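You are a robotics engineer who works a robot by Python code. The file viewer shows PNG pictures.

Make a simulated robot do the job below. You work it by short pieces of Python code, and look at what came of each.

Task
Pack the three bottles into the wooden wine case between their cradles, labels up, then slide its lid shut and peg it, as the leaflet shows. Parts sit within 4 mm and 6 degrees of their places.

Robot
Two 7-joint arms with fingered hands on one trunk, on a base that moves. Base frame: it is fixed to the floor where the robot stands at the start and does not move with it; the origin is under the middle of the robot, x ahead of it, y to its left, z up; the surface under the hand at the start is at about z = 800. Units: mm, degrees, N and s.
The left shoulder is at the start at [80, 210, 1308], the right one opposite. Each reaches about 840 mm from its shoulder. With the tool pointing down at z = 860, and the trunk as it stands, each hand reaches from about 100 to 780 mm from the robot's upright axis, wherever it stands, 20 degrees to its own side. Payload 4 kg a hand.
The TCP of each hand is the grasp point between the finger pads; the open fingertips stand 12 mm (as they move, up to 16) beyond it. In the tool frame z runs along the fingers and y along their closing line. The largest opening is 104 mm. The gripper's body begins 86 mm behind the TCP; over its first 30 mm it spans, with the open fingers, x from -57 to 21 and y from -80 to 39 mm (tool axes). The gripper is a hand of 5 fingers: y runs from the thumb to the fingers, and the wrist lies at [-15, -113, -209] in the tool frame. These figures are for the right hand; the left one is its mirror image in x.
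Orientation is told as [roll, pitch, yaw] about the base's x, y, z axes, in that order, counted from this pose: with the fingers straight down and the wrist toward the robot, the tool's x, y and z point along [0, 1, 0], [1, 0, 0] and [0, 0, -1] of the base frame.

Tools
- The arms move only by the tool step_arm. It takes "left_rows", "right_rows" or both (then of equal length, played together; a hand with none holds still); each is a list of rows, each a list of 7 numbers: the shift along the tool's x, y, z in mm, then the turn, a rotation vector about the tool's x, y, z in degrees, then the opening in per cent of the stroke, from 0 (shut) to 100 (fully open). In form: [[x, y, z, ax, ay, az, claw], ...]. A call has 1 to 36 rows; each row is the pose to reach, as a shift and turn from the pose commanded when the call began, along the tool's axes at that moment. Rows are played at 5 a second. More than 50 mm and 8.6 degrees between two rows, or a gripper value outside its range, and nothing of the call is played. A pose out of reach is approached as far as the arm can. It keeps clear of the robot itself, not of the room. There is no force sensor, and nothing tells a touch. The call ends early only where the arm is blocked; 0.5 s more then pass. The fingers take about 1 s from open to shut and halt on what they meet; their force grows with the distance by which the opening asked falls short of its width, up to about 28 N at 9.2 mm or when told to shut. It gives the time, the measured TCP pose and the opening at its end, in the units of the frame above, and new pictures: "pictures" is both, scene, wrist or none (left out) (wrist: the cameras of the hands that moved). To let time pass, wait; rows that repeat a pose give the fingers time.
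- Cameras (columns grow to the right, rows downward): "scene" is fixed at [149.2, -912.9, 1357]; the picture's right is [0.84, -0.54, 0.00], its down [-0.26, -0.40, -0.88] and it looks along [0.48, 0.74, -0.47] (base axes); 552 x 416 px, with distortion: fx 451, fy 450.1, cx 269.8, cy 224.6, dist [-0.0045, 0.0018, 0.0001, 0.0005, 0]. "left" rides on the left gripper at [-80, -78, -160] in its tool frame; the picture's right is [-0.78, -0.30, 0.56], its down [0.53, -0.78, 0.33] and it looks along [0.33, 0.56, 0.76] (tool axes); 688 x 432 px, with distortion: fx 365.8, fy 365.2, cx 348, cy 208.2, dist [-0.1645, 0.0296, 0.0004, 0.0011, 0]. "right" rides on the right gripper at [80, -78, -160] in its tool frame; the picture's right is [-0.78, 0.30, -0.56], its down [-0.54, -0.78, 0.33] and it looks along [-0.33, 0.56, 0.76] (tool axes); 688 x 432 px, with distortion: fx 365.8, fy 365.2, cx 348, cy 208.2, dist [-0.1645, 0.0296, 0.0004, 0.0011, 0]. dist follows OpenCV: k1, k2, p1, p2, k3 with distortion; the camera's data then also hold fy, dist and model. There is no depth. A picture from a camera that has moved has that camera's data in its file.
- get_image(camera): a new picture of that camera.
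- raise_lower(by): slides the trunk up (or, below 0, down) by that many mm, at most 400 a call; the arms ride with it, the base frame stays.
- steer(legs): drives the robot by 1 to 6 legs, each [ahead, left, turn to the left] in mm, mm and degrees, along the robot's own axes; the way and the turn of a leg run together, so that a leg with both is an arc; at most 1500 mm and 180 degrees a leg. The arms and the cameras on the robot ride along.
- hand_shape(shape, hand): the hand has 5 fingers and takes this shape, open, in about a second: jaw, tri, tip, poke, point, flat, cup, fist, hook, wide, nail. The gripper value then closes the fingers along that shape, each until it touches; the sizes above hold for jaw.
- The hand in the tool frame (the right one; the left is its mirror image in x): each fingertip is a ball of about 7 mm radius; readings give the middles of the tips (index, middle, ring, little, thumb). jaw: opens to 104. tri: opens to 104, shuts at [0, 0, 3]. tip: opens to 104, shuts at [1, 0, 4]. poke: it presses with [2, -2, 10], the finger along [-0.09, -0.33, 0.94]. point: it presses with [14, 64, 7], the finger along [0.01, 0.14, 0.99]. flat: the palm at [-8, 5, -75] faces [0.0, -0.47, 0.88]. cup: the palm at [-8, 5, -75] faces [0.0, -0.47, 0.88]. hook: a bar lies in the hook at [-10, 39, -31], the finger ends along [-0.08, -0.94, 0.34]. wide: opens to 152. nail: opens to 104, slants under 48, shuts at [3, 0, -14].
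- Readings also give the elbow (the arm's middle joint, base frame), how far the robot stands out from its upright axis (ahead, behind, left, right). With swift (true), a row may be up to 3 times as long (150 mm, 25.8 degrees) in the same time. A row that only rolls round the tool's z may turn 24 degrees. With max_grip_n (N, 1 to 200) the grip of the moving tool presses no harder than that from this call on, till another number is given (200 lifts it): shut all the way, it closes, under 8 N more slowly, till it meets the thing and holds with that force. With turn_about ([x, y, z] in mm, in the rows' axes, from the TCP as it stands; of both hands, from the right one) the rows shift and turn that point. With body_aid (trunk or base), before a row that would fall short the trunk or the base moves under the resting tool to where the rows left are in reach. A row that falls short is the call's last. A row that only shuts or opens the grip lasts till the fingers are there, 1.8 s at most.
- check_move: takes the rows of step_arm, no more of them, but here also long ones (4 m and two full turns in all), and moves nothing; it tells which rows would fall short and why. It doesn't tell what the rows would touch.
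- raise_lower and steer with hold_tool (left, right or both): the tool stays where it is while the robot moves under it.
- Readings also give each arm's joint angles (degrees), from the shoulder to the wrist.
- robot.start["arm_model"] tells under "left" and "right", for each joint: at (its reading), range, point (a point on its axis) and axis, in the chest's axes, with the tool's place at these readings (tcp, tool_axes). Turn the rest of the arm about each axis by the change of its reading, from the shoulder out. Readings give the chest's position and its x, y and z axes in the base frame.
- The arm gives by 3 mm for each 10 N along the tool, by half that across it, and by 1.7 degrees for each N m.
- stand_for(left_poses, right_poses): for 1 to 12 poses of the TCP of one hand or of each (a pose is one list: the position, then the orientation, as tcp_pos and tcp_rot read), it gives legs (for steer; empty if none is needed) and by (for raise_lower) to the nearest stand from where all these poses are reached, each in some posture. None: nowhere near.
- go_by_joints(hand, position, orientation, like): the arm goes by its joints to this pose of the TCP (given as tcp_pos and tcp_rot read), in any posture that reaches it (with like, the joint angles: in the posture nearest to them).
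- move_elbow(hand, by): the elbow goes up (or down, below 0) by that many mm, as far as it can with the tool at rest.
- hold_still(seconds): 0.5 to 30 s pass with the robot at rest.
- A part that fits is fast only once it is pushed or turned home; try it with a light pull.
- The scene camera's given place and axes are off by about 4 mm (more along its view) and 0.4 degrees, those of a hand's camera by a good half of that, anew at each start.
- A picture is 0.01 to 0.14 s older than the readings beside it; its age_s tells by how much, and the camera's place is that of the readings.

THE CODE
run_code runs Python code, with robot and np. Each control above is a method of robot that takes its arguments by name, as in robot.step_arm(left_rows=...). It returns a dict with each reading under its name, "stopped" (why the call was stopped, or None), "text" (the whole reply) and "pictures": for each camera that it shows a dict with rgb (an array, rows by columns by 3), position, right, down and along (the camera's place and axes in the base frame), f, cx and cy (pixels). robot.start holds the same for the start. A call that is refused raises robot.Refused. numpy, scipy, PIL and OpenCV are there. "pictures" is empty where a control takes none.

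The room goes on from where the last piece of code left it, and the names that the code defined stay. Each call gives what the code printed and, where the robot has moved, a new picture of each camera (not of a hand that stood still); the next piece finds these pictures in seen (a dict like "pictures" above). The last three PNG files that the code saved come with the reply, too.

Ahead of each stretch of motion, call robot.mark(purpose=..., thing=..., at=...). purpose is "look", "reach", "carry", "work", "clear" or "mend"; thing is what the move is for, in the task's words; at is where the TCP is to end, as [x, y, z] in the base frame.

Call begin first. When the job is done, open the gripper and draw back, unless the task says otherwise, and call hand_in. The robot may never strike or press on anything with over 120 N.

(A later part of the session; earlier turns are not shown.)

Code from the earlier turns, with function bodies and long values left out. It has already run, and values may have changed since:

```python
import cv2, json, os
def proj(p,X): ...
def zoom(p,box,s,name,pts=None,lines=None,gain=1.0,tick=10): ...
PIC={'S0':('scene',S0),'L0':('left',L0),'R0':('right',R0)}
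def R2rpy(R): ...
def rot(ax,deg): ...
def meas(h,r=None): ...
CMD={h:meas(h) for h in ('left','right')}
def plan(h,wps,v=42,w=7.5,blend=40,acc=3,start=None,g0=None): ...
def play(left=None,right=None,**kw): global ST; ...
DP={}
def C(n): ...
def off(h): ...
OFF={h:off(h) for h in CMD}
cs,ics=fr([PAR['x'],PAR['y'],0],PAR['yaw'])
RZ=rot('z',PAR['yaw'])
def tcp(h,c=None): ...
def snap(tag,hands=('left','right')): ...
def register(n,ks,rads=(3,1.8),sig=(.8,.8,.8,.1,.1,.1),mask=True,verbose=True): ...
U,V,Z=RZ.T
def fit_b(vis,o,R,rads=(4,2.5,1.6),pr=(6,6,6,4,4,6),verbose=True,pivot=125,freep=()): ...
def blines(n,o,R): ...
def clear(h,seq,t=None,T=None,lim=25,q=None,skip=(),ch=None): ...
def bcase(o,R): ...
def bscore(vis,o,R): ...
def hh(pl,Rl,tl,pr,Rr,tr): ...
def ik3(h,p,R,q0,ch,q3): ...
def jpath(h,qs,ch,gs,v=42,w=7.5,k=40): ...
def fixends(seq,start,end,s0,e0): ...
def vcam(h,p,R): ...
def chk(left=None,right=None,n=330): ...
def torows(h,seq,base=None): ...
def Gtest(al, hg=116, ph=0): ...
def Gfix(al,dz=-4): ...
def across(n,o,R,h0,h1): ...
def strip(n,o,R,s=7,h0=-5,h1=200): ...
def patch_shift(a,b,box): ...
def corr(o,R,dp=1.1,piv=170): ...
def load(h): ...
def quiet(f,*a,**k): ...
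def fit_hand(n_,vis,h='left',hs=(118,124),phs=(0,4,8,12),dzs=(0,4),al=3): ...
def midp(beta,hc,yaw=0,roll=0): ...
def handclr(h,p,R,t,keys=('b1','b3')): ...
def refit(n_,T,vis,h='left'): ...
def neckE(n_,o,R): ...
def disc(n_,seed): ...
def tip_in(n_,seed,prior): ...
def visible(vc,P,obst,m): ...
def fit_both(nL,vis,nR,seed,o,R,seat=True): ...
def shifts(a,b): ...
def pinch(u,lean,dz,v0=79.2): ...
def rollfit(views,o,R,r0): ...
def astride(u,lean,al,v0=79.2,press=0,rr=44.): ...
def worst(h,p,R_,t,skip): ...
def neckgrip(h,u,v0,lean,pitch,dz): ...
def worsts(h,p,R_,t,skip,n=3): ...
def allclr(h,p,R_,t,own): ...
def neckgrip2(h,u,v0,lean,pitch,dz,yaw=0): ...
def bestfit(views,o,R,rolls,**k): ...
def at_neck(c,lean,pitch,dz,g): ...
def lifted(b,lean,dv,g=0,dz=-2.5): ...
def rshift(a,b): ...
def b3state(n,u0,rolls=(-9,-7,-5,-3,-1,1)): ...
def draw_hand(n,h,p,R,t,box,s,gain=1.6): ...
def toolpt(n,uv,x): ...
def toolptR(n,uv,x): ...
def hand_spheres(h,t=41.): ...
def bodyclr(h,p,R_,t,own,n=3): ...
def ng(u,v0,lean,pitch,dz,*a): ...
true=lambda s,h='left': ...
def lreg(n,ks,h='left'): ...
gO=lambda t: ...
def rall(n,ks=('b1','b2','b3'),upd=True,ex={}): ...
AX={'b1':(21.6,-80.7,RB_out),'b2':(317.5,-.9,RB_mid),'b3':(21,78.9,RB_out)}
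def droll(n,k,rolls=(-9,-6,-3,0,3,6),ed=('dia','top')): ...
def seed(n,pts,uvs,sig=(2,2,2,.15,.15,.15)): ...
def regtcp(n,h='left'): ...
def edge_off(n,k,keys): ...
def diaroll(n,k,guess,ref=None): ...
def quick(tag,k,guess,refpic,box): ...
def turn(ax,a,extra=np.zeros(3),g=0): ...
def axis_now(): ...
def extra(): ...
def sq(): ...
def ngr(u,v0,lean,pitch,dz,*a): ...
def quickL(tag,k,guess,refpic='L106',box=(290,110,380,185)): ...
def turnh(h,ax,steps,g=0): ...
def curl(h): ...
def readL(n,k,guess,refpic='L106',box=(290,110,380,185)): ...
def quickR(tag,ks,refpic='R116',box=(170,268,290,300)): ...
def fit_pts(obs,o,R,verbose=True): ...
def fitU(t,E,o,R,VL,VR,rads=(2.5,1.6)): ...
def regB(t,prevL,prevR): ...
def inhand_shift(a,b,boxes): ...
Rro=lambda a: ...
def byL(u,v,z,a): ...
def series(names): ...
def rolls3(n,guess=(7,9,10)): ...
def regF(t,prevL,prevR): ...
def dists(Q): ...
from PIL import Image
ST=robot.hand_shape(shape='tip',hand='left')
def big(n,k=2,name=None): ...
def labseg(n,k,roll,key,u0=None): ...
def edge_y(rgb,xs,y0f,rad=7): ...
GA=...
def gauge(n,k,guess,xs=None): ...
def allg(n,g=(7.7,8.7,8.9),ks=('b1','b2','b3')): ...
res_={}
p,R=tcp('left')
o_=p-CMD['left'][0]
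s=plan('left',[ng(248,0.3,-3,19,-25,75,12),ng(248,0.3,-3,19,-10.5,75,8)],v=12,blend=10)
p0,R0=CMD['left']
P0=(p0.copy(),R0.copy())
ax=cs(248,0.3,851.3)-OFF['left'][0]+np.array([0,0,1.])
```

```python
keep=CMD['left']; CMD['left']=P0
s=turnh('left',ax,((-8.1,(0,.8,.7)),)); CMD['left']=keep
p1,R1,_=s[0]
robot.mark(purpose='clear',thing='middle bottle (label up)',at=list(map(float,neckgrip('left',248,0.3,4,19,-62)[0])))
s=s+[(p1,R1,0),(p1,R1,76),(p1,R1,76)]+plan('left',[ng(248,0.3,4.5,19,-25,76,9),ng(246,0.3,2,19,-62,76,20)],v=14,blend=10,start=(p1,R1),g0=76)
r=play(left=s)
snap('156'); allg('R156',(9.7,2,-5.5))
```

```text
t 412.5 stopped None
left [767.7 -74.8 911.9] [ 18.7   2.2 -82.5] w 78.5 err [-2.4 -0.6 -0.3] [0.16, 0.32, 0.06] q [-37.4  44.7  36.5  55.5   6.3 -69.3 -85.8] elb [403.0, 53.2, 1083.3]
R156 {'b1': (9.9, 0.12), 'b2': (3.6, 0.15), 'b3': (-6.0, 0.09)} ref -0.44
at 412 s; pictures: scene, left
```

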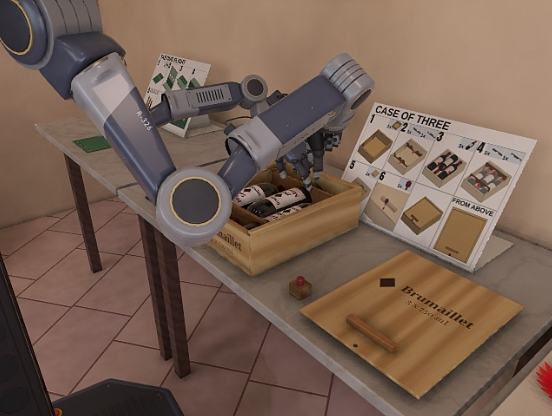

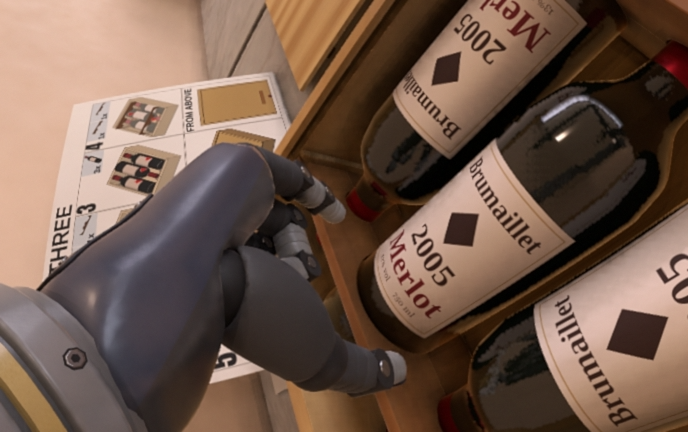

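```python
OFF['left']=(RZ@np.array([-3.0,0.0,-0.6]),np.eye(3))
s=plan('left',[(cs(215,-10,955),neckgrip('left',215,0,-5,12,0)[1],70,35),ng(110,-80.2,-24,0,-108,66.5,40),ng(88.5,-80.2,-27,-2.5,-88,66.5,30),ng(88.5,-80.2,-27,-2.5,-55,66.5,20)],blend=25)
q=np.array(ST['left_joint angles'],float)
q=clear('left',true(s),q=q); print(np.round(q))
print(min(hh(p_,R_,7.5+g*.52,*CMD['right'],31)[0] for p_,R_,g in s))
for lean in (-29,-27,-23,-19,-17):
  for g in (58,66.5):
    p,R=neckgrip('left',88.5,-80.2,lean,-2.5,-12.5); print(lean,g,bodyclr('left',p,R,7.5+g*.52,'b1',4), hh(p,R,47,*CMD['right'],31)[0])
for dz in (-55,-45,-35,-25,-18):
    p,R=neckgrip('left',88.5,-80.2,-27,-2.5,dz); print(dz,bodyclr('left',p,R,42,'b1',3))
```

```text
9 rows; closest: {('hand', 'b2'): (8.6, 8), ('hand', 'upF'): (8.1, 8), ('hand', 'wallR'): (22.0, 8), ('hand', 'crF'): (23.7, 8), ('hand', 'b1'): (22.1, 8)}
[-54.  28.  54.  68.  42. -78. -86.]
80.6
-29 58 b1 -1.3@37,-10 b2 0.4@-41,-26 upF 1.2@-33,-63 rib 6.5@37,3 103.3
-29 66.5 b2 -1.7@-44,-26 upF 1.1@-34,-63 b1 1.8@40,-10 wallR 3.3@42,3 103.3
-27 58 b1 -1.2@37,-10 b2 1.5@-41,-26 upF 1.6@-33,-63 rib 5.9@37,3 100.2
-27 66.5 b2 -0.4@-44,-26 upF 1.5@-34,-63 b1 1.8@40,-10 wallR 2.3@42,3 100.2
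-23 58 b1 -1.2@37,-10 upF 2.7@-35,-58 b2 3.5@-42,-19 wallR 4.6@37,3 94.3
-23 66.5 wallR 0.5@42,3 b2 1.4@-45,-19 b1 1.8@40,-10 upF 2.6@-36,-58 94.3
-19 58 b1 -1.2@37,-10 wallR 3.0@37,3 upF 3.8@-37,-53 rib 4.2@37,3 88.7
-19 66.5 wallR -1.2@42,3 b1 1.9@40,-10 rib 3.0@41,-1 b2 3.3@-45,-19 88.7
-17 58 b1 -1.1@37,-10 wallR 2.3@37,3 rib 3.9@37,3 upF 4.1@-37,-53 86.1
-17 66.5 wallR -1.9@42,3 b1 1.9@40,-10 rib 2.7@41,-5 upF 4.1@-38,-53 86.1
-55 upF 8.1@-45,-19 b2 8.7@-42,2 wallR 22.0@42,3
-45 b2 5.8@-42,-3 upF 6.8@-42,-33 rib 16.7@42,3
-35 b2 3.2@-44,-14 upF 5.7@-41,-40 rib 10.6@42,3
-25 b2 0.4@-45,-19 upF 4.2@-38,-53 rib 7.1@42,3
-18 b2 -0.6@-45,-19 upF 2.7@-36,-58 b1 4.6@40,-10
at 412 s; pictures: none, as the robot has not moved
```

```python
robot.mark(purpose='mend',thing='right bottle (label up)',at=list(map(float,neckgrip('left',88.5,-80.2,-26.5,-2.5,-12.5)[0])))
s=plan('left',[(cs(215,-10,955),neckgrip('left',215,0,-5,12,0)[1],70,35),ng(110,-80.2,-24,0,-108,66,40),ng(88.5,-80.2,-26.5,-2.5,-88,66,30),ng(88.5,-80.2,-26.5,-2.5,-52,66,20)],blend=25)
r=play(left=s)
snap('157'); allg('R157',(9.7,3,-6),ks=('b1','b3'))
print(ics(meas('left')[0]).round(1),ics(tcp('left')[0]).round(1),ics(neckgrip('left',88.5,-80.2,-26.5,-2.5,-52)[0]).round(1))
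big('R157'); big('L157')
```

```text
t 414.6 stopped None
left [ 619.4 -146.9  900.3] [ -2.7 -26.2 -82.4] w 69.6 err [-1.9  1.2  1.9] [0.27, 0.22, 0.06] q [-53.4  28.3  52.4  67.8  41.4 -78.  -85.6] elb [317.7, 73.9, 1037.0]
R157 {'b1': (9.7, 0.07), 'b3': (0.3, 1.88)} ref -0.66
[ 89.7 -55.6 900.3] [ 90.5 -55.4 898. ] [ 88.5 -57.  897.8]
at 415 s; pictures: scene, left, R157.png, L157.png
```

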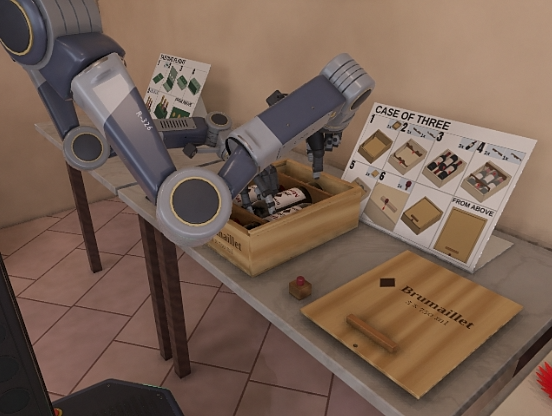

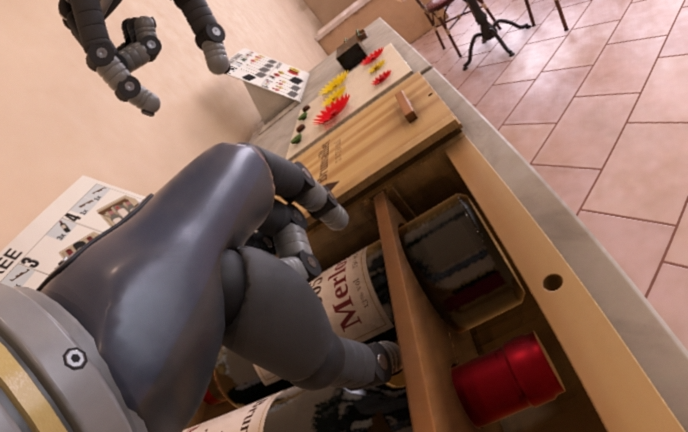

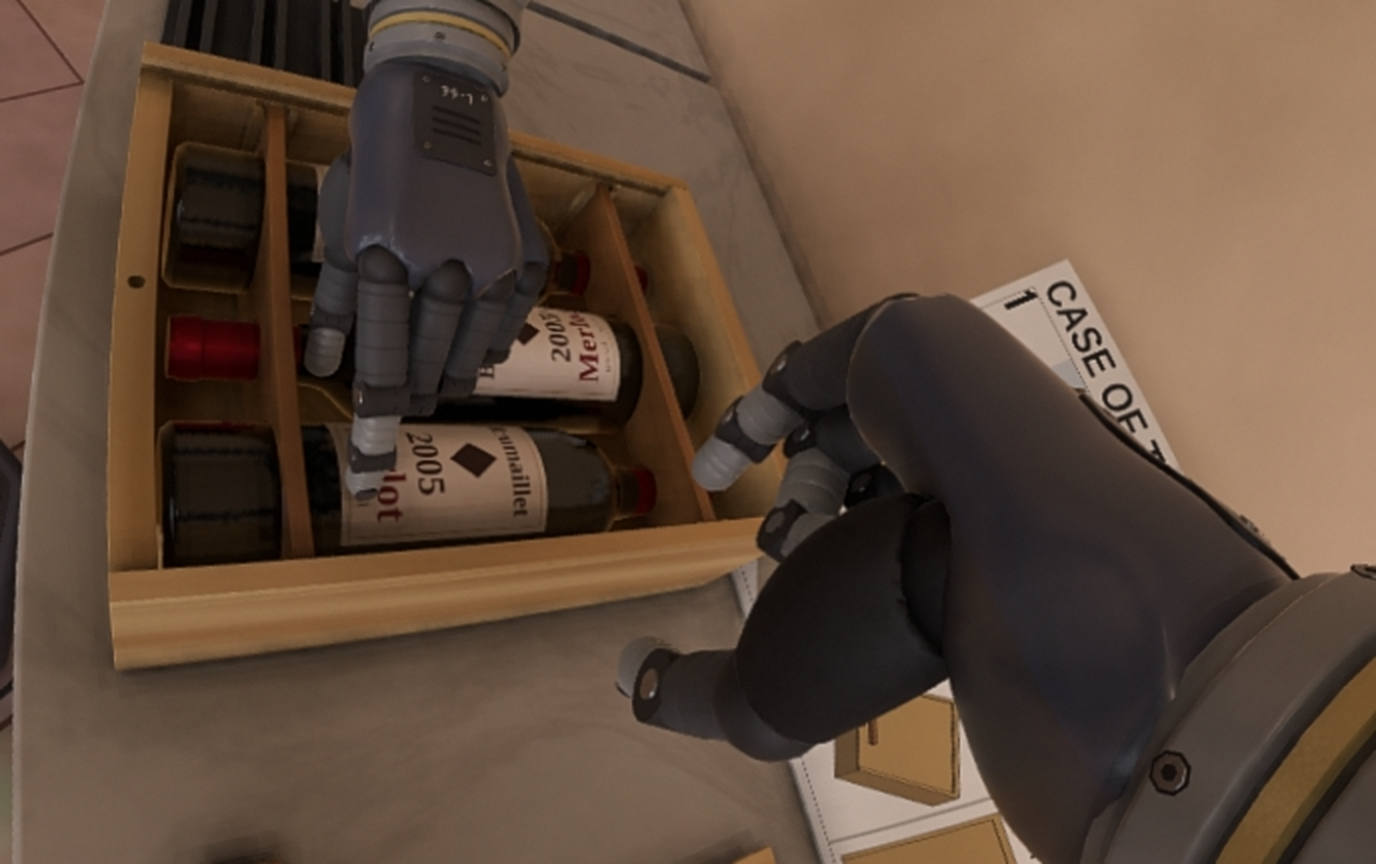

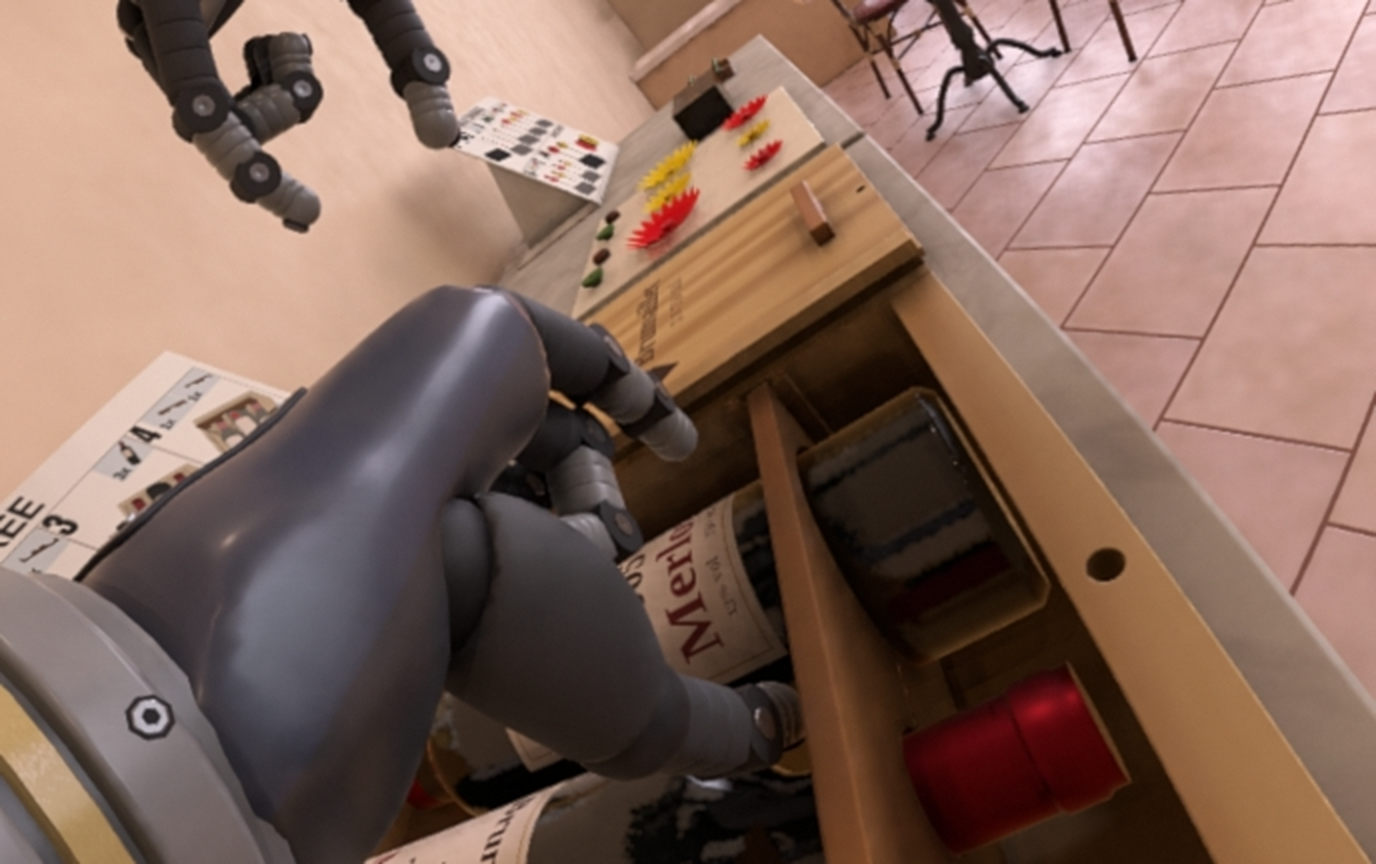

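```python
n='L157'
seed(n,[cs(7.86,0,898.4),cs(0,-123.1,911.6),cs(15.7,-123.1,898.4)],[(552.7,282.3),(461,125),(445.3,152)],sig=(1.5,1.5,1.5,.15,.15,.15))
register(n,[('fo',0.02,.98),('fi',0.02,.98)],rads=(2.5,1.6),mask=False,sig=(1.5,1.5,1.5,.15,.15,.15))
p,R=regtcp(n); print(ics(p).round(1),np.round(R2rpy(R),1), 'off',(RZ.T@(p-CMD['left'][0])).round(1))
print(proj(C(n),np.array([cs(7.86,0,898.4),cs(0,-123.1,911.6),cs(15.7,-123.1,898.4)])).round(1))
F=np.array(ST['left_fingertips'],float); tips=F[[0,4]]@R.T+p; print(ics(tips).round(1))
DP['R157']=DP['R142'].copy(); register('R157',[('oL',0,.25),('oR',0,.8),('iR',0.02,.8),'fo','fi'],rads=(3,1.8),mask=False)
print(proj(C('R157'),tips).round(1))
zoom(PIC['R157'][1],(130,150,230,270),8,'z.png',gain=1.5)
zoom(PIC['L157'][1],(360,100,500,240),7,'z2.png',gain=1.5)
```

```text
L157 seed [-2.  -3.3 -6.8 -0.2  0.   0.3]
L157 [2.59, -1.48, -0.77, 0.04, -0.01, 0.05] [('fo', 35, -0.0), ('fi', 46, 0.0)]
[ 88.1 -58.  897.1] [ -2.5 -26.3 -82.6] off [-3.4 -1.  -1.3]
[[550.2 278.8]
 [453.6 116. ]
 [442.  146.8]]
[[ 87.7 -96.4 911.1]
 [ 88.4 -20.9 875.8]]
R157 [0.01, 0.03, 1.46, 0.07, -0.07, -0.0] [('oL', 22, 0.0), ('oR', 58, -0.0), ('iR', 60, -0.0), ('fo', 59, -0.2), ('fi', 58, 0.1)]
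[[180.3 243.4]
 [161.2 182.5]]
at 415 s; pictures: z.png, z2.png
```

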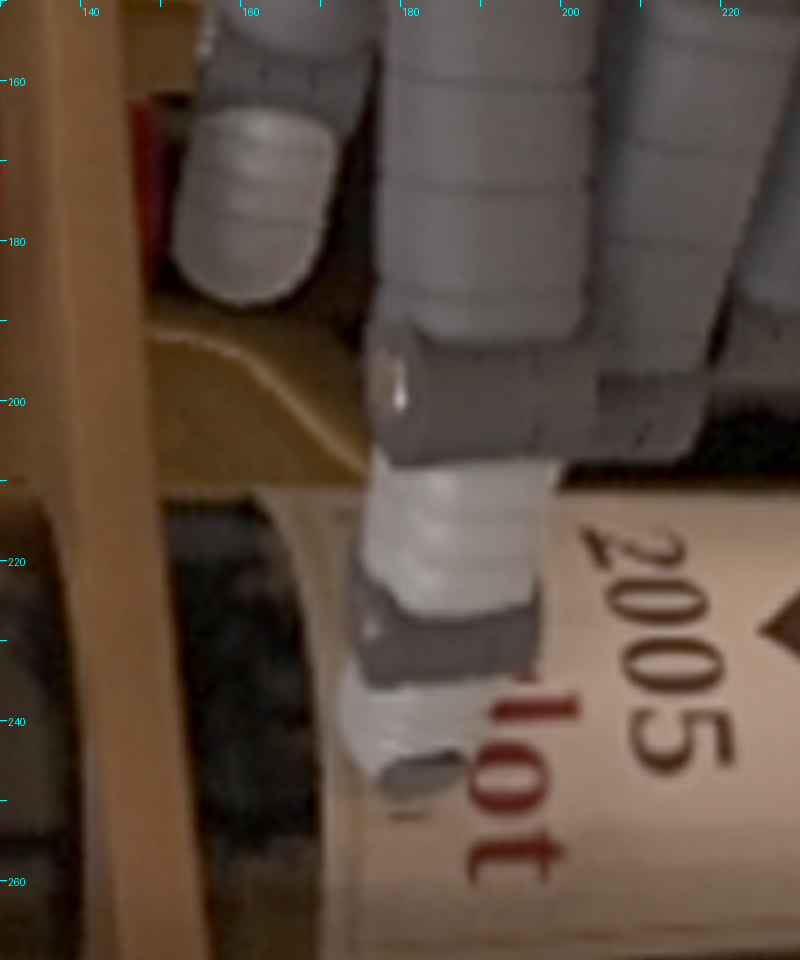

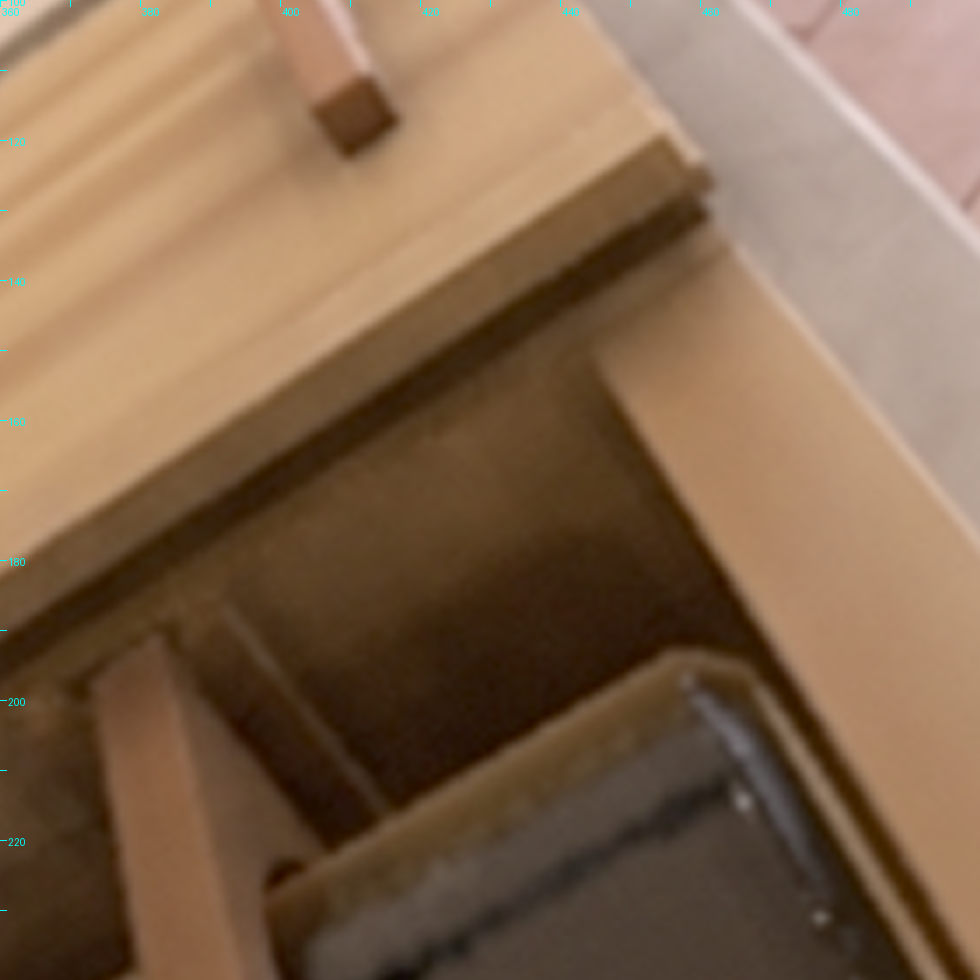

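```python
seed(n,[cs(7.86,0,898.4),cs(0,-123.1,911.6),cs(15.7,-123.1,898.4)],[(552.7,282.3),(455,119),(444.5,150.3)],sig=(1.5,1.5,1.5,.15,.15,.15))
p,R=regtcp(n); o_=RZ.T@(p-CMD['left'][0]); print(ics(p).round(1),np.round(R2rpy(R),1), 'off',o_.round(1))
tips=F[[0,4]]@R.T+p; print(proj(C('R157'),tips).round(1))
```

```text
L157 seed [ 1.2 -2.6 -1.6 -0.1 -0.  -0. ]
[ 88.2 -58.4 899.4] [ -2.5 -26.4 -82.7] off [-3.3 -1.4  1. ]
[[181.2 242.6]
 [162.  181.6]]
at 415 s; pictures: none, as the robot has not moved
```

```python
OFF['left']=(RZ@np.array([-3.2,-0.7,0.5]),np.eye(3))
s=plan('left',[ng(88.5,-80.2,-26.5,-2.5,-28,66,14),ng(88.5,-80.2,-26.5,-2.5,-12.5,66,8)],v=14,blend=10)
r=play(left=s); curl('left')
GA['b2']=('side-1',np.arange(280,303),8.7)
snap('158'); allg('R158',(9.7,3,-6),ks=('b1','b2'))
big('L158'); zoom(PIC['R158'][1],(130,140,330,300),5,'z.png',gain=1.5)
```

```text
t 416.2 stopped None
left [ 620.4 -164.9  862.5] [ -2.6 -26.1 -82.6] w 66.6 err [-3.3 -0.1  0.5] [0.39, 0.14, -0.1] q [-52.8  30.   53.4  58.5  41.1 -72.6 -91.8] elb [320.5, 65.5, 1041.3]
tips [-0.9, 41.5, 4.5] [-0.2, -40.7, 2.7] curl -46.6
R158 {'b1': (9.0, 0.12), 'b2': (3.5, 0.08)} ref -0.96
at 416 s; pictures: scene, left, L158.png, z.png
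```

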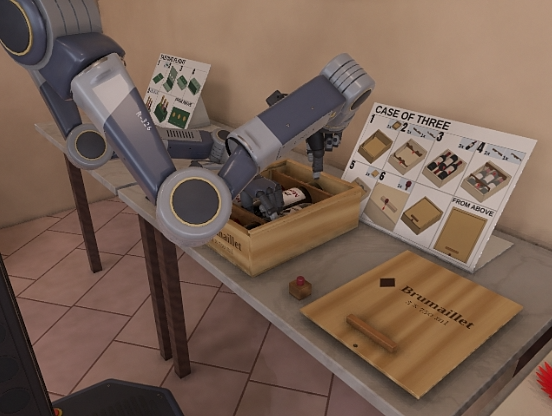

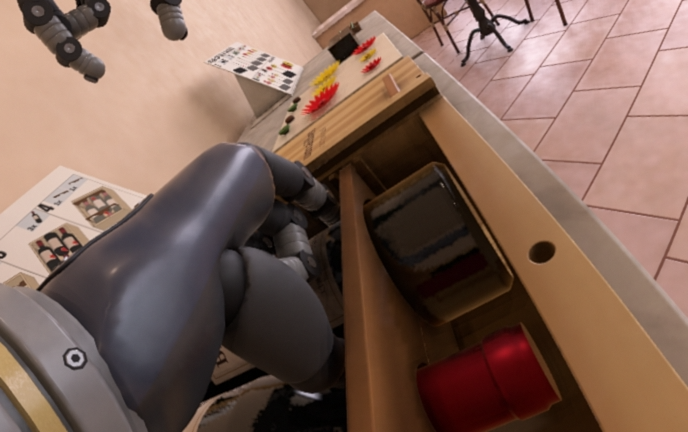

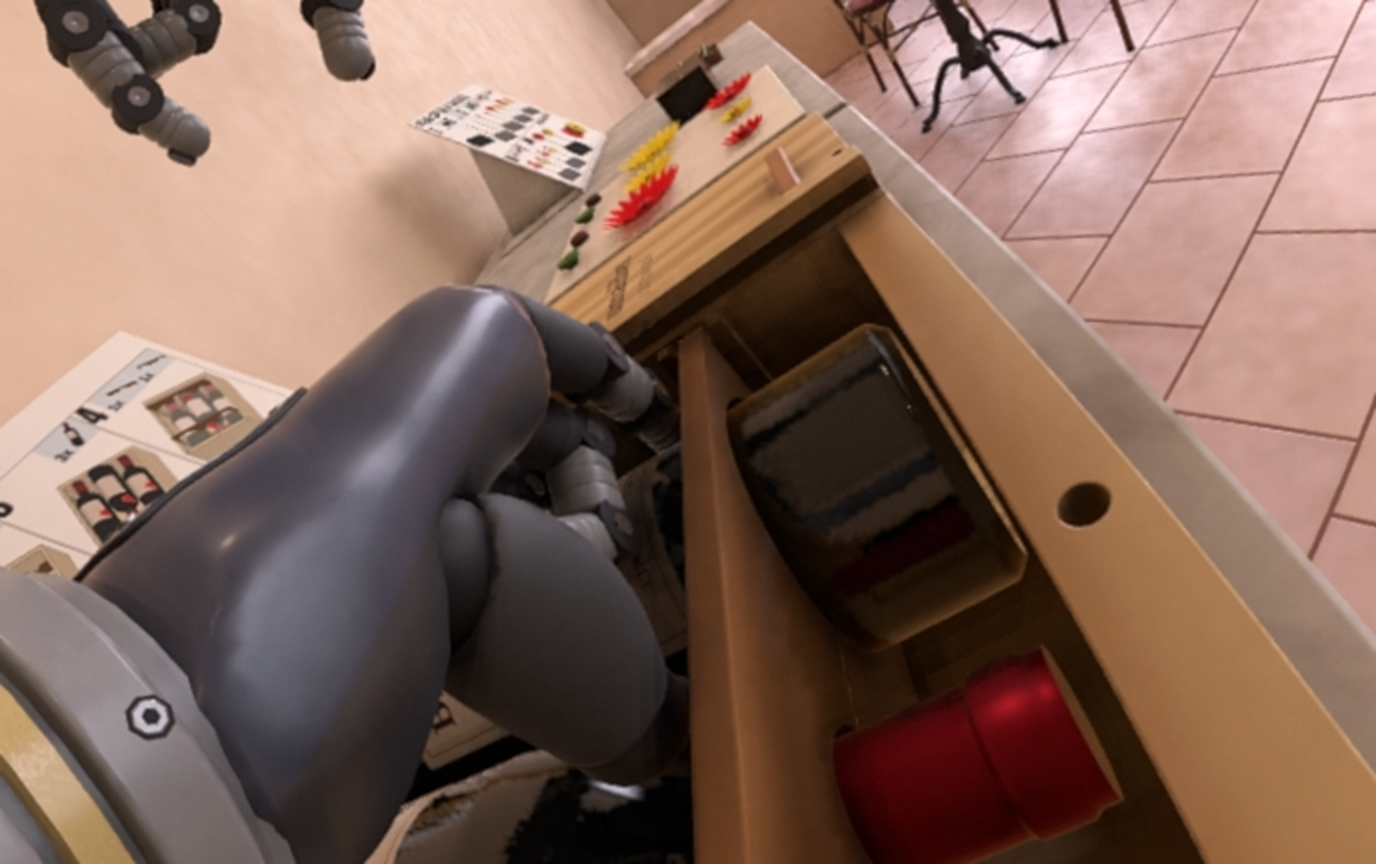

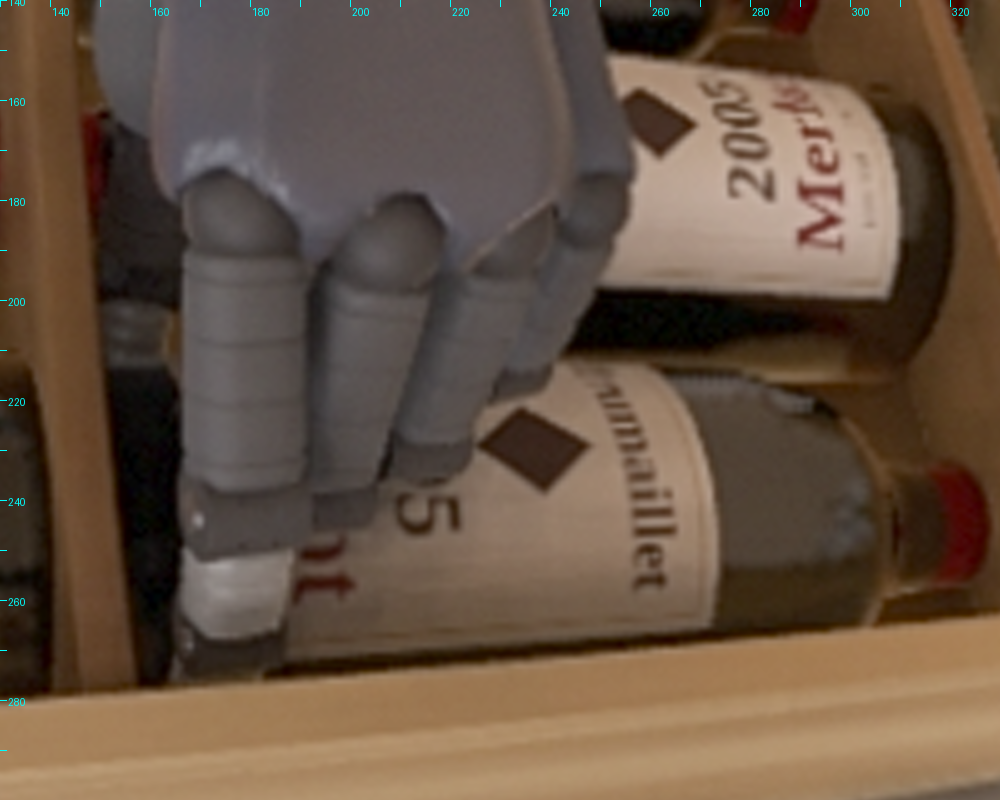

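```python
def diac(rgb,c,r=(16,12)):
    x0,y0=int(c[0]-r[0]),int(c[1]-r[1]); g=cv2.resize(rgb[y0:y0+2*r[1],x0:x0+2*r[0]].astype(np.float32).mean(2),None,fx=6,fy=6,interpolation=cv2.INTER_CUBIC)
    lo,hi=np.percentile(g,5),np.percentile(g,80); m=(g<(lo+hi)/2).astype(np.uint8); m=cv2.morphologyEx(m,cv2.MORPH_OPEN,np.ones((9,9),np.uint8))
    n_,lab,st,cen=cv2.connectedComponentsWithStats(m); cc=np.array(g.shape[::-1])/2
    i=1+int(np.argmin([np.linalg.norm(cen[j]-cc)+(1e3 if st[j,4]<1500 else 0) for j in range(1,n_)])); return (cen[i]+.5)/6-.5+[x0,y0],st[i,4]/36
def dpos(k,roll): return np.mean([proj(C('R142'),s[:1])[0] for s in labseg('R142',k,roll,'dia')],0)
R142r={'b1':7.7,'b2':8.7,'b3':8.9}
def dg(n,k,guess):
    try: ref=patch_shift(PIC['R142'][1],PIC[n][1],(40,265,130,345))[1]
    except Exception: ref=0
    c0,_=diac(PIC['R142'][1]['rgb'],dpos(k,R142r[k])); c,a=diac(PIC[n][1]['rgb'],dpos(k,guess))
    rr=np.linspace(-14,14,29); dd=[dpos(k,r_)[1]-dpos(k,R142r[k])[1] for r_ in rr]
    return round(float(np.interp(c[1]-c0[1]-ref*{'b1':.8,'b2':.7,'b3':.55}[k],dd[::-1],rr[::-1])),1),round(a),round(ref,2)
print(dg('R158','b1',9),dg('R156','b1',9),dg('R153','b1',9),dg('R153','b2',9),dg('R156','b2',3))
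robot.mark(purpose='work',thing='right bottle (label up)',at=list(map(float,neckgrip('left',88.5,-80.2,-16.5,-2.5,-12.5)[0])))
p0,R0=CMD['left']; P0=(p0.copy(),R0.copy()); ax=p0+R0@np.array([0,.5,12.5])
r=play(left=[(p0,R0,0)]*4+turnh('left',ax,((-1.5,(0,-.1,.6)),(-4,(0,-.4,1.1)),(-7,(0,-.7,1.3)),(-9.3,(0,-.9,1.3)),(-10.3,(0,-1.,1.2)))),max_grip_n=18); curl('left')
snap('159',('right',)); print(dg('R159','b1',-1)); allg('R159',(0,3.5,-5.5),ks=('b2',))
zoom(PIC['R159'][1],(130,140,330,300),5,'z.png',gain=1.5)
```

```text
(13.4, 337, -0.96) (10.6, 207, -0.44) (10.5, 207, -0.5) (8.8, 124, -0.5) (3.4, 143, -0.44)
t 418.6 stopped None
left [ 622.  -165.7  864.2] [ -2.7 -16.4 -82.3] w 61.7 err [-2.1  2.2  0.1] [-0.22, 0.16, 0.19] q [-53.7  32.3  48.8  60.9  29.7 -72.4 -81.3] elb [327.1, 62.3, 1045.8]
tips [-0.1, 39.0, 4.2] [-0.9, -37.8, 3.3] curl -58.3
(4.2, 227, 0.17)
R159 {'b2': (3.9, 0.19)} ref 0.17
at 419 s; pictures: scene, left, z.png
```

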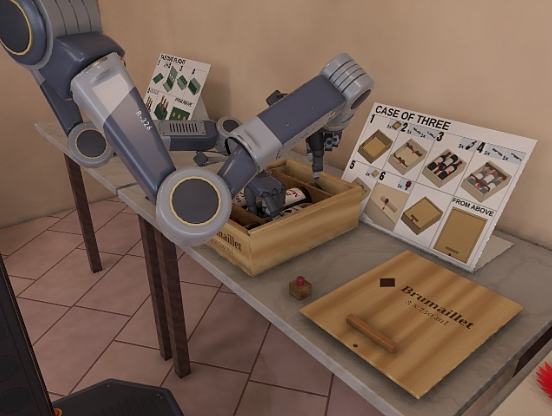

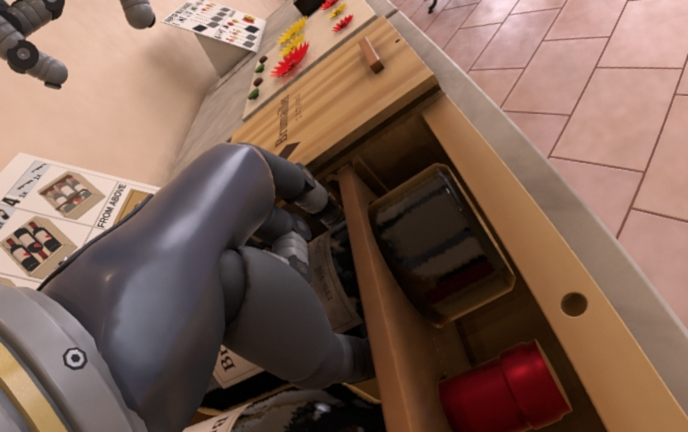

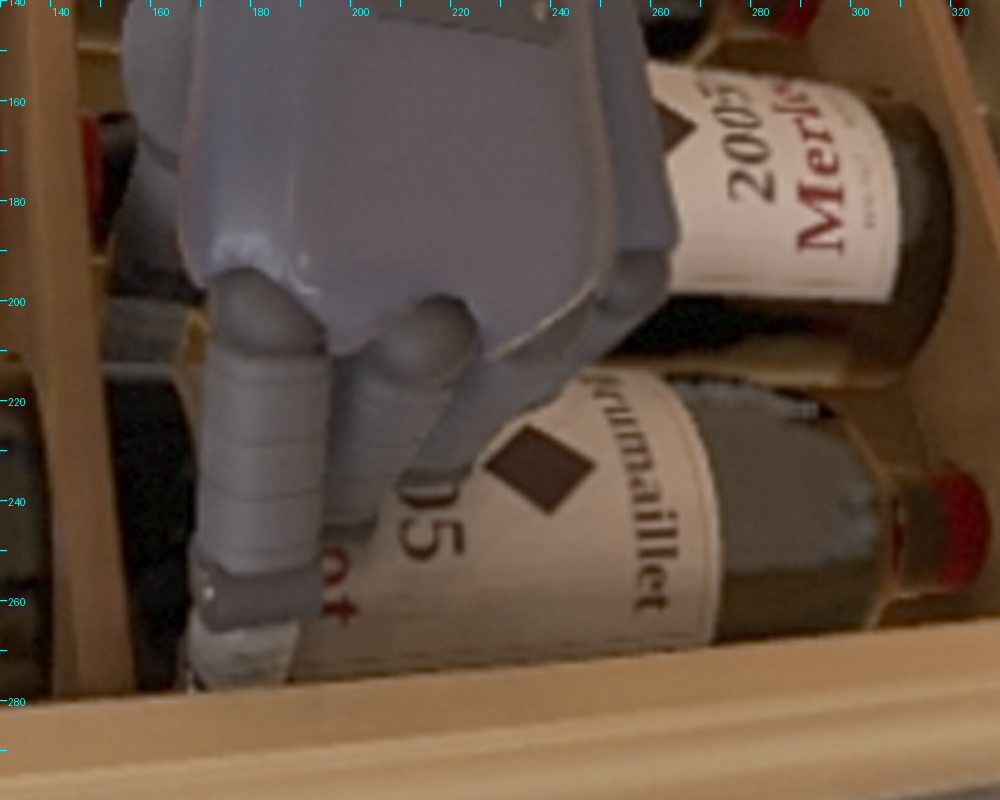

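```python
snap('159',('left',))
ims=[]
for n in ('L158','L159'):
    a=PIC[n][1]['rgb'][130:432,180:440].astype(np.float32); a=np.clip(255*(a/255)**.6,0,255).astype(np.uint8); ims.append(np.array(Image.fromarray(a).resize((780,906),Image.LANCZOS)))
Image.fromarray(np.hstack(ims)).save('z.png')
for n,pts in (('L158',[(542,252),(428,75),(419.5,115.5)]),('L159',[(574,304),(434,79),(423,112)])):
    print(n,ics(tcp('left',PIC[n][1])[0]).round(1))
```

```text
L158 [ 90.1 -72.4 861.3]
L159 [ 90.3 -76.1 866.5]
at 419 s; pictures: z.png
```

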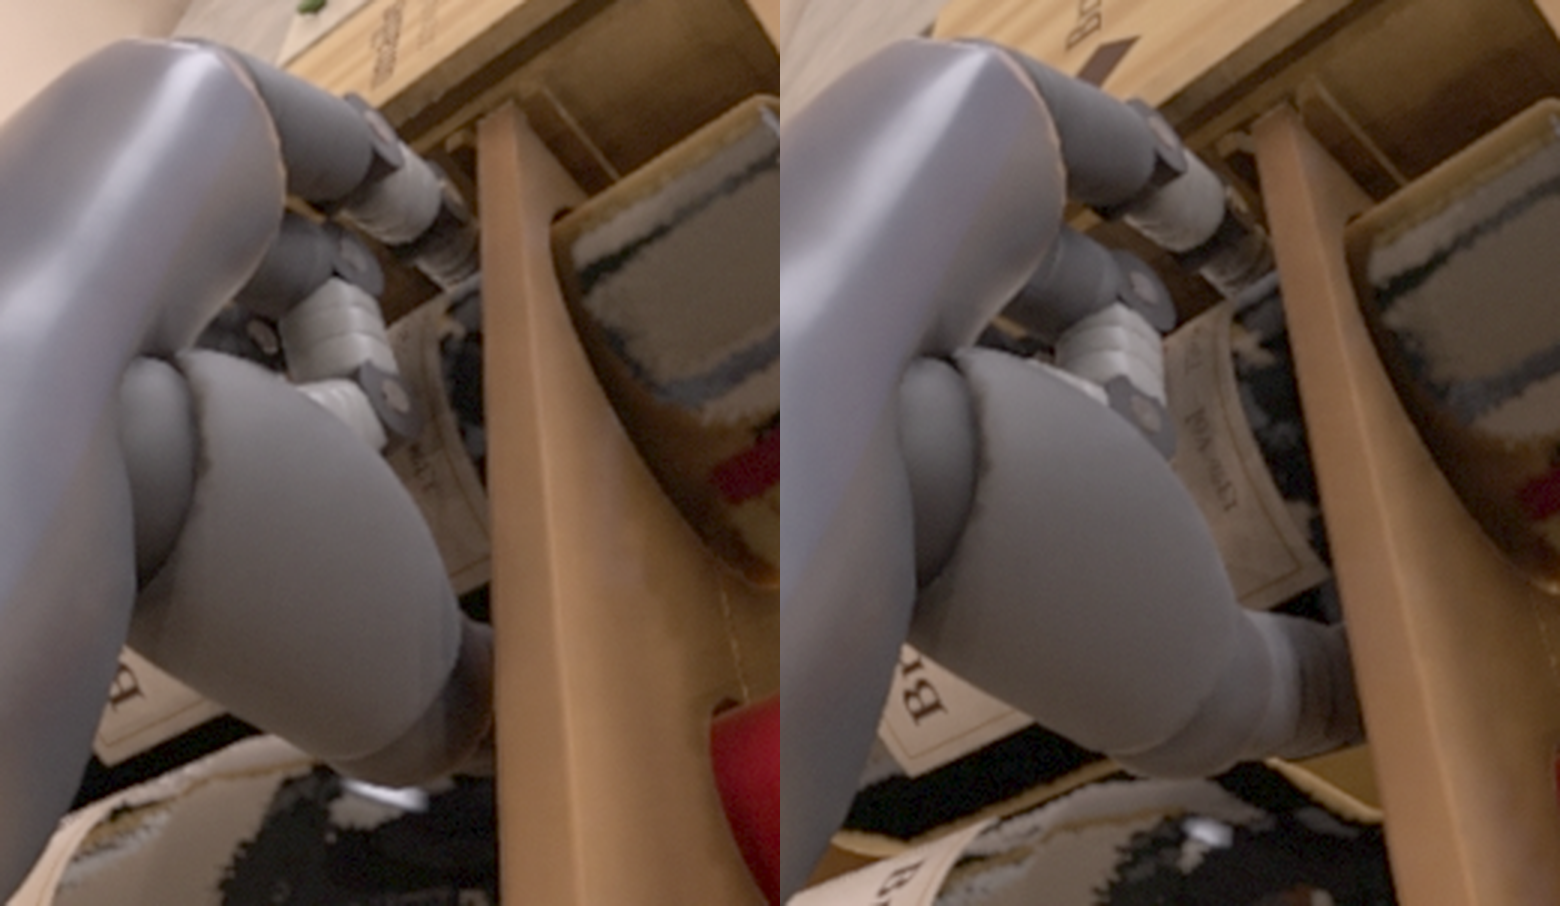

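```python
robot.mark(purpose='mend',thing='right bottle (label up)',at=list(map(float,neckgrip('left',88.5,-80.2,-26.5,-2.5,-12)[0])))
p1,R1=CMD['left']
g0=ng(88.5,-80.2,-26.5,-2.5,-12,66)
s=[(p1,R1,65),ng(88.5,-80.2,-18,-2.5,-13,65),ng(88.5,-80.2,-23,-2.5,-12.5,66),g0,g0]
r=play(left=s,max_grip_n=200); curl('left')
snap('160',('right',)); print(dg('R160','b1',4)); allg('R160',(5,3.5,-5.5),ks=('b1','b2'))
```

```text
t 419.9 stopped None
left [ 620.9 -165.2  861.1] [ -2.5 -26.2 -82.5] w 69.4 err [-2.9 -0.2 -0.4] [0.3, 0.04, 0.05] q [-52.4  29.7  52.5  58.5  41.7 -72.2 -91.6] elb [320.6, 71.5, 1038.9]
tips [0.5, 42.7, 4.2] [-1.1, -41.3, 2.7] curl -58.3
(8.4, 217, -0.35)
R160 {'b1': (7.9, 0.11), 'b2': (4.2, 0.1)} ref -0.35
at 420 s; pictures: scene, left
```

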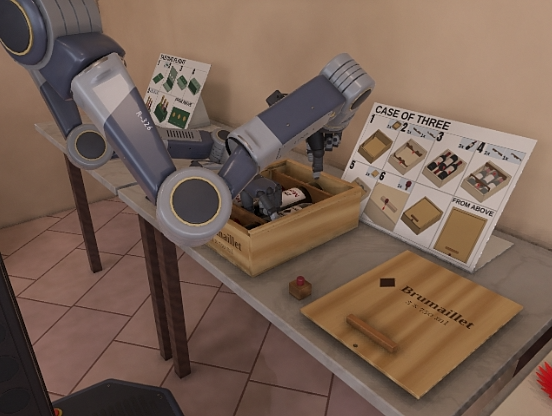

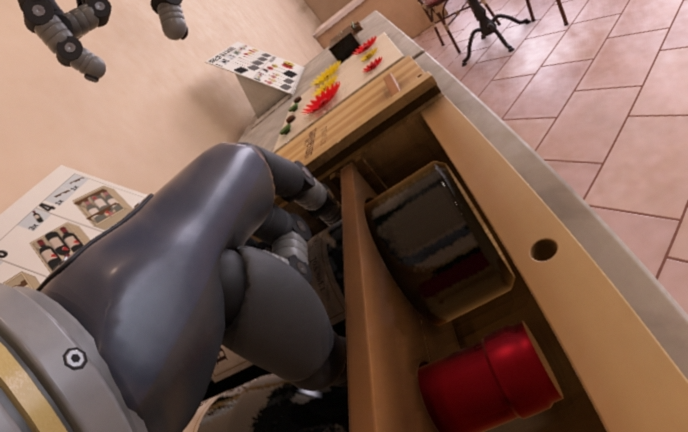

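```python
robot.mark(purpose='work',thing='right bottle (label up)',at=list(map(float,neckgrip('left',88.5,-80.2,-18,-2.5,-12)[0])))
p0,R0=CMD['left']; P0=(p0.copy(),R0.copy()); ax=p0+R0@np.array([0,.5,12.])
r=play(left=[(p0,R0,0)]*5); curl('left')
snap('161',('right',)); print(dg('R161','b1',8)); allg('R161',(8,3.5,-5.5),ks=('b1','b2'))
```

```text
t 421.3 stopped None
left [ 620.5 -165.   861. ] [ -2.5 -26.1 -82.6] w 58.7 err [-3.3  0.  -0.5] [0.4, 0.05, -0.05] q [-52.3  29.8  52.4  58.4  41.6 -72.4 -91.7] elb [320.6, 71.5, 1038.9]
tips [1.4, 40.2, 4.5] [-0.2, -39.5, 2.7] curl -57.9
(8.5, 215, -0.27)
R161 {'b1': (8.0, 0.1), 'b2': (4.3, 0.13)} ref -0.27
at 421 s; pictures: scene, left
```

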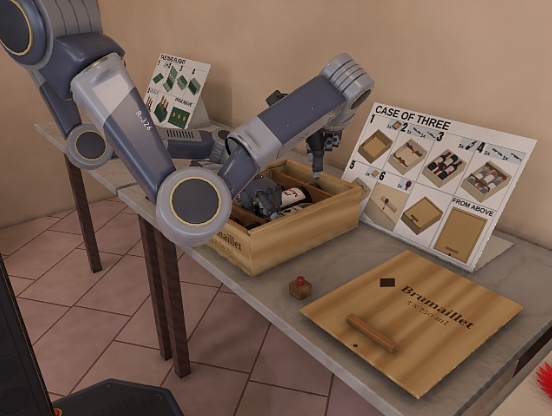

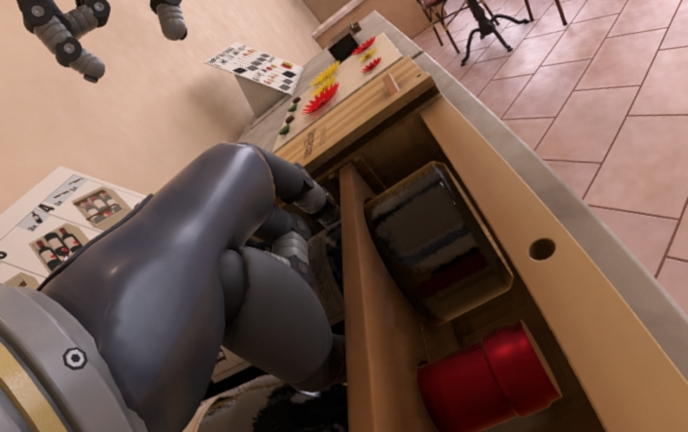

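```python
r=play(left=turnh('left',ax,((-1.5,(0,-.1,.8)),(-4,(0,-.4,1.3)),(-6.5,(0,-.7,1.5)),(-8.5,(0,-.9,1.5))))); curl('left')
snap('162',('right',)); print(dg('R162','b1',0)); allg('R162',(0,4,-5.5),ks=('b2',))
```

```text
t 422.4 stopped None
left [ 622.  -167.4  862.9] [ -2.5 -18.1 -82.6] w 58.0 err [-2.1  0.1 -0.9] [-0.1, -0.01, -0.05] q [-53.1  31.5  48.7  60.6  32.4 -72.1 -83.1] elb [325.3, 64.8, 1045.3]
tips [1.4, 40.2, 4.5] [-0.2, -39.5, 2.7] curl -57.9
(-0.3, 238, -0.73)
R162 {'b2': (4.1, 0.13)} ref -0.73
at 422 s; pictures: scene, left
```

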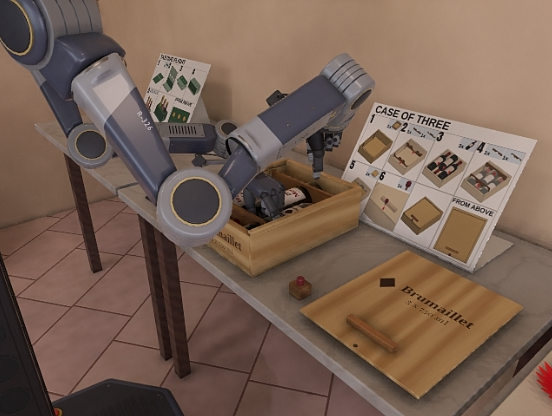

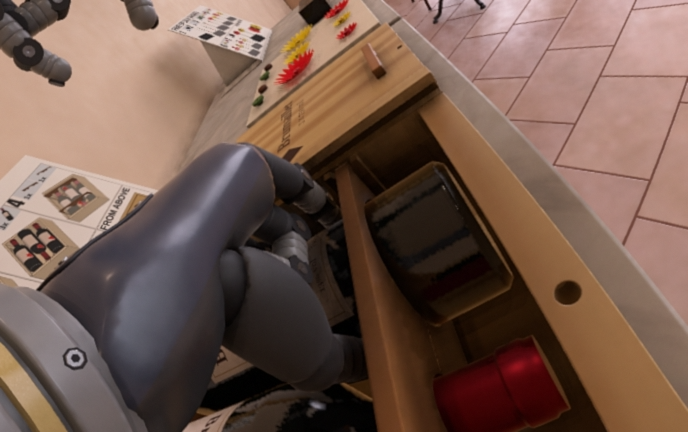

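```python
for dz in (-12,-16,-20,-28,-40):
    p,R=neckgrip('left',88.5,-80.2,-17,-2.5,dz); print(dz,bodyclr('left',p,R,7.5+72*.52,'b1',3))
keep=CMD['left']; CMD['left']=P0
s=turnh('left',ax,((-9.9,(0,-1.,1.2)),)); CMD['left']=keep
p1,R1,_=s[0]
robot.mark(purpose='clear',thing='right bottle (label up)',at=list(map(float,neckgrip('left',88.5,-80.2,-17,-2.5,-70)[0])))
r=play(left=s+[(p1,R1,0),(p1,R1,72),(p1,R1,72),(p1,R1,72)]); curl('left')
snap('163',('right',)); print(dg('R163','b1',-2)); allg('R163',(0,4,-5.5),ks=('b2',))
```

```text
-12 wallR -4.8@44,3 rib 2.1@42,-10 b1 2.4@-1,-37
-16 wallR -3.6@44,3 rib 2.4@43,-5 b2 3.9@-47,-19
-20 wallR -2.5@44,3 rib 2.7@43,-5 b2 4.8@-46,-14
-28 wallR -0.1@44,3 rib 3.3@44,3 upF 6.5@-44,-33
-40 wallR 3.4@44,3 rib 4.6@44,3 upF 7.6@-45,-26
t 424.4 stopped None
left [ 621.4 -164.6  861.8] [ -2.9 -16.5 -82.4] w 78.9 err [-2.7  3.3 -1.8] [0.05, 0.39, 0.03] q [-53.   31.9  48.   60.6  30.4 -72.2 -81.4] elb [327.3, 67.5, 1047.3]
tips [-0.7, 45.3, 3.5] [-0.2, -44.8, 3.4] curl -47.0
(2.7, 415, 1.08)
R163 {'b2': (4.8, 0.19)} ref 1.08
at 425 s; pictures: scene, left
```

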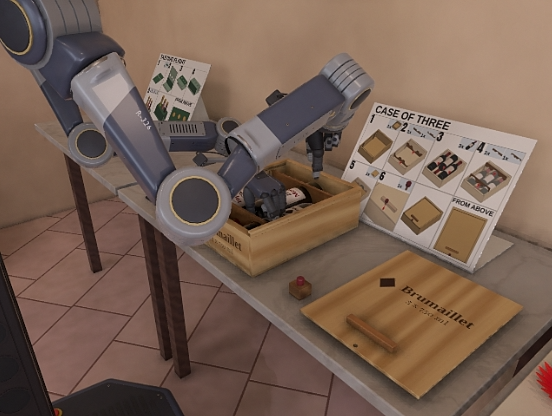

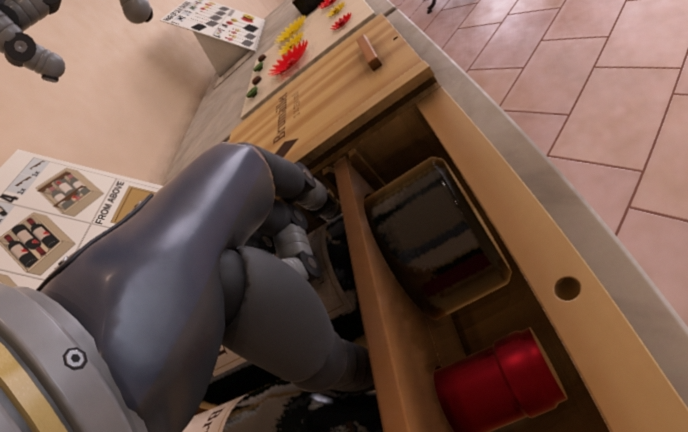

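```python
s=plan('left',[ng(88.5,-79.5,-16.6,-2.5,-19,72,7),ng(88.5,-78.5,-16.6,-2.5,-32,72,13),ng(88.5,-78,-15,-2.5,-70,70,25),(cs(95,-30,945),neckgrip('left',88.5,0,-5,-2.5,0)[1],68,30)],v=14,blend=10)
clear('left',true(s),lim=8)
r=play(left=s)
snap('164'); print(dg('R164','b1',0)); allg('R164',(0,4,-5.5),ks=('b2',))
big('R164'); big('L164')
```

```text
7 rows; closest: {('hand', 'wallR'): (-4.8, 0), ('hand', 'b1'): (0.6, 0), ('hand', 'b2'): (4.3, 0), ('hand', 'upF'): (4.8, 0)}
t 430.0 stopped None
left [ 618.4 -120.4  945.8] [ -2.6  -5.  -82.2] w 68.7 err [-2.9  0.4  0.8] [-0.01, 0.1, 0.34] q [-52.5  35.3  43.1  77.8  16.7 -91.1 -66.7] elb [338.7, 54.2, 1054.6]
(-4.0, 240, -0.62)
R164 {'b2': (4.6, 0.17)} ref -0.62
at 430 s; pictures: scene, left, R164.png, L164.png
```

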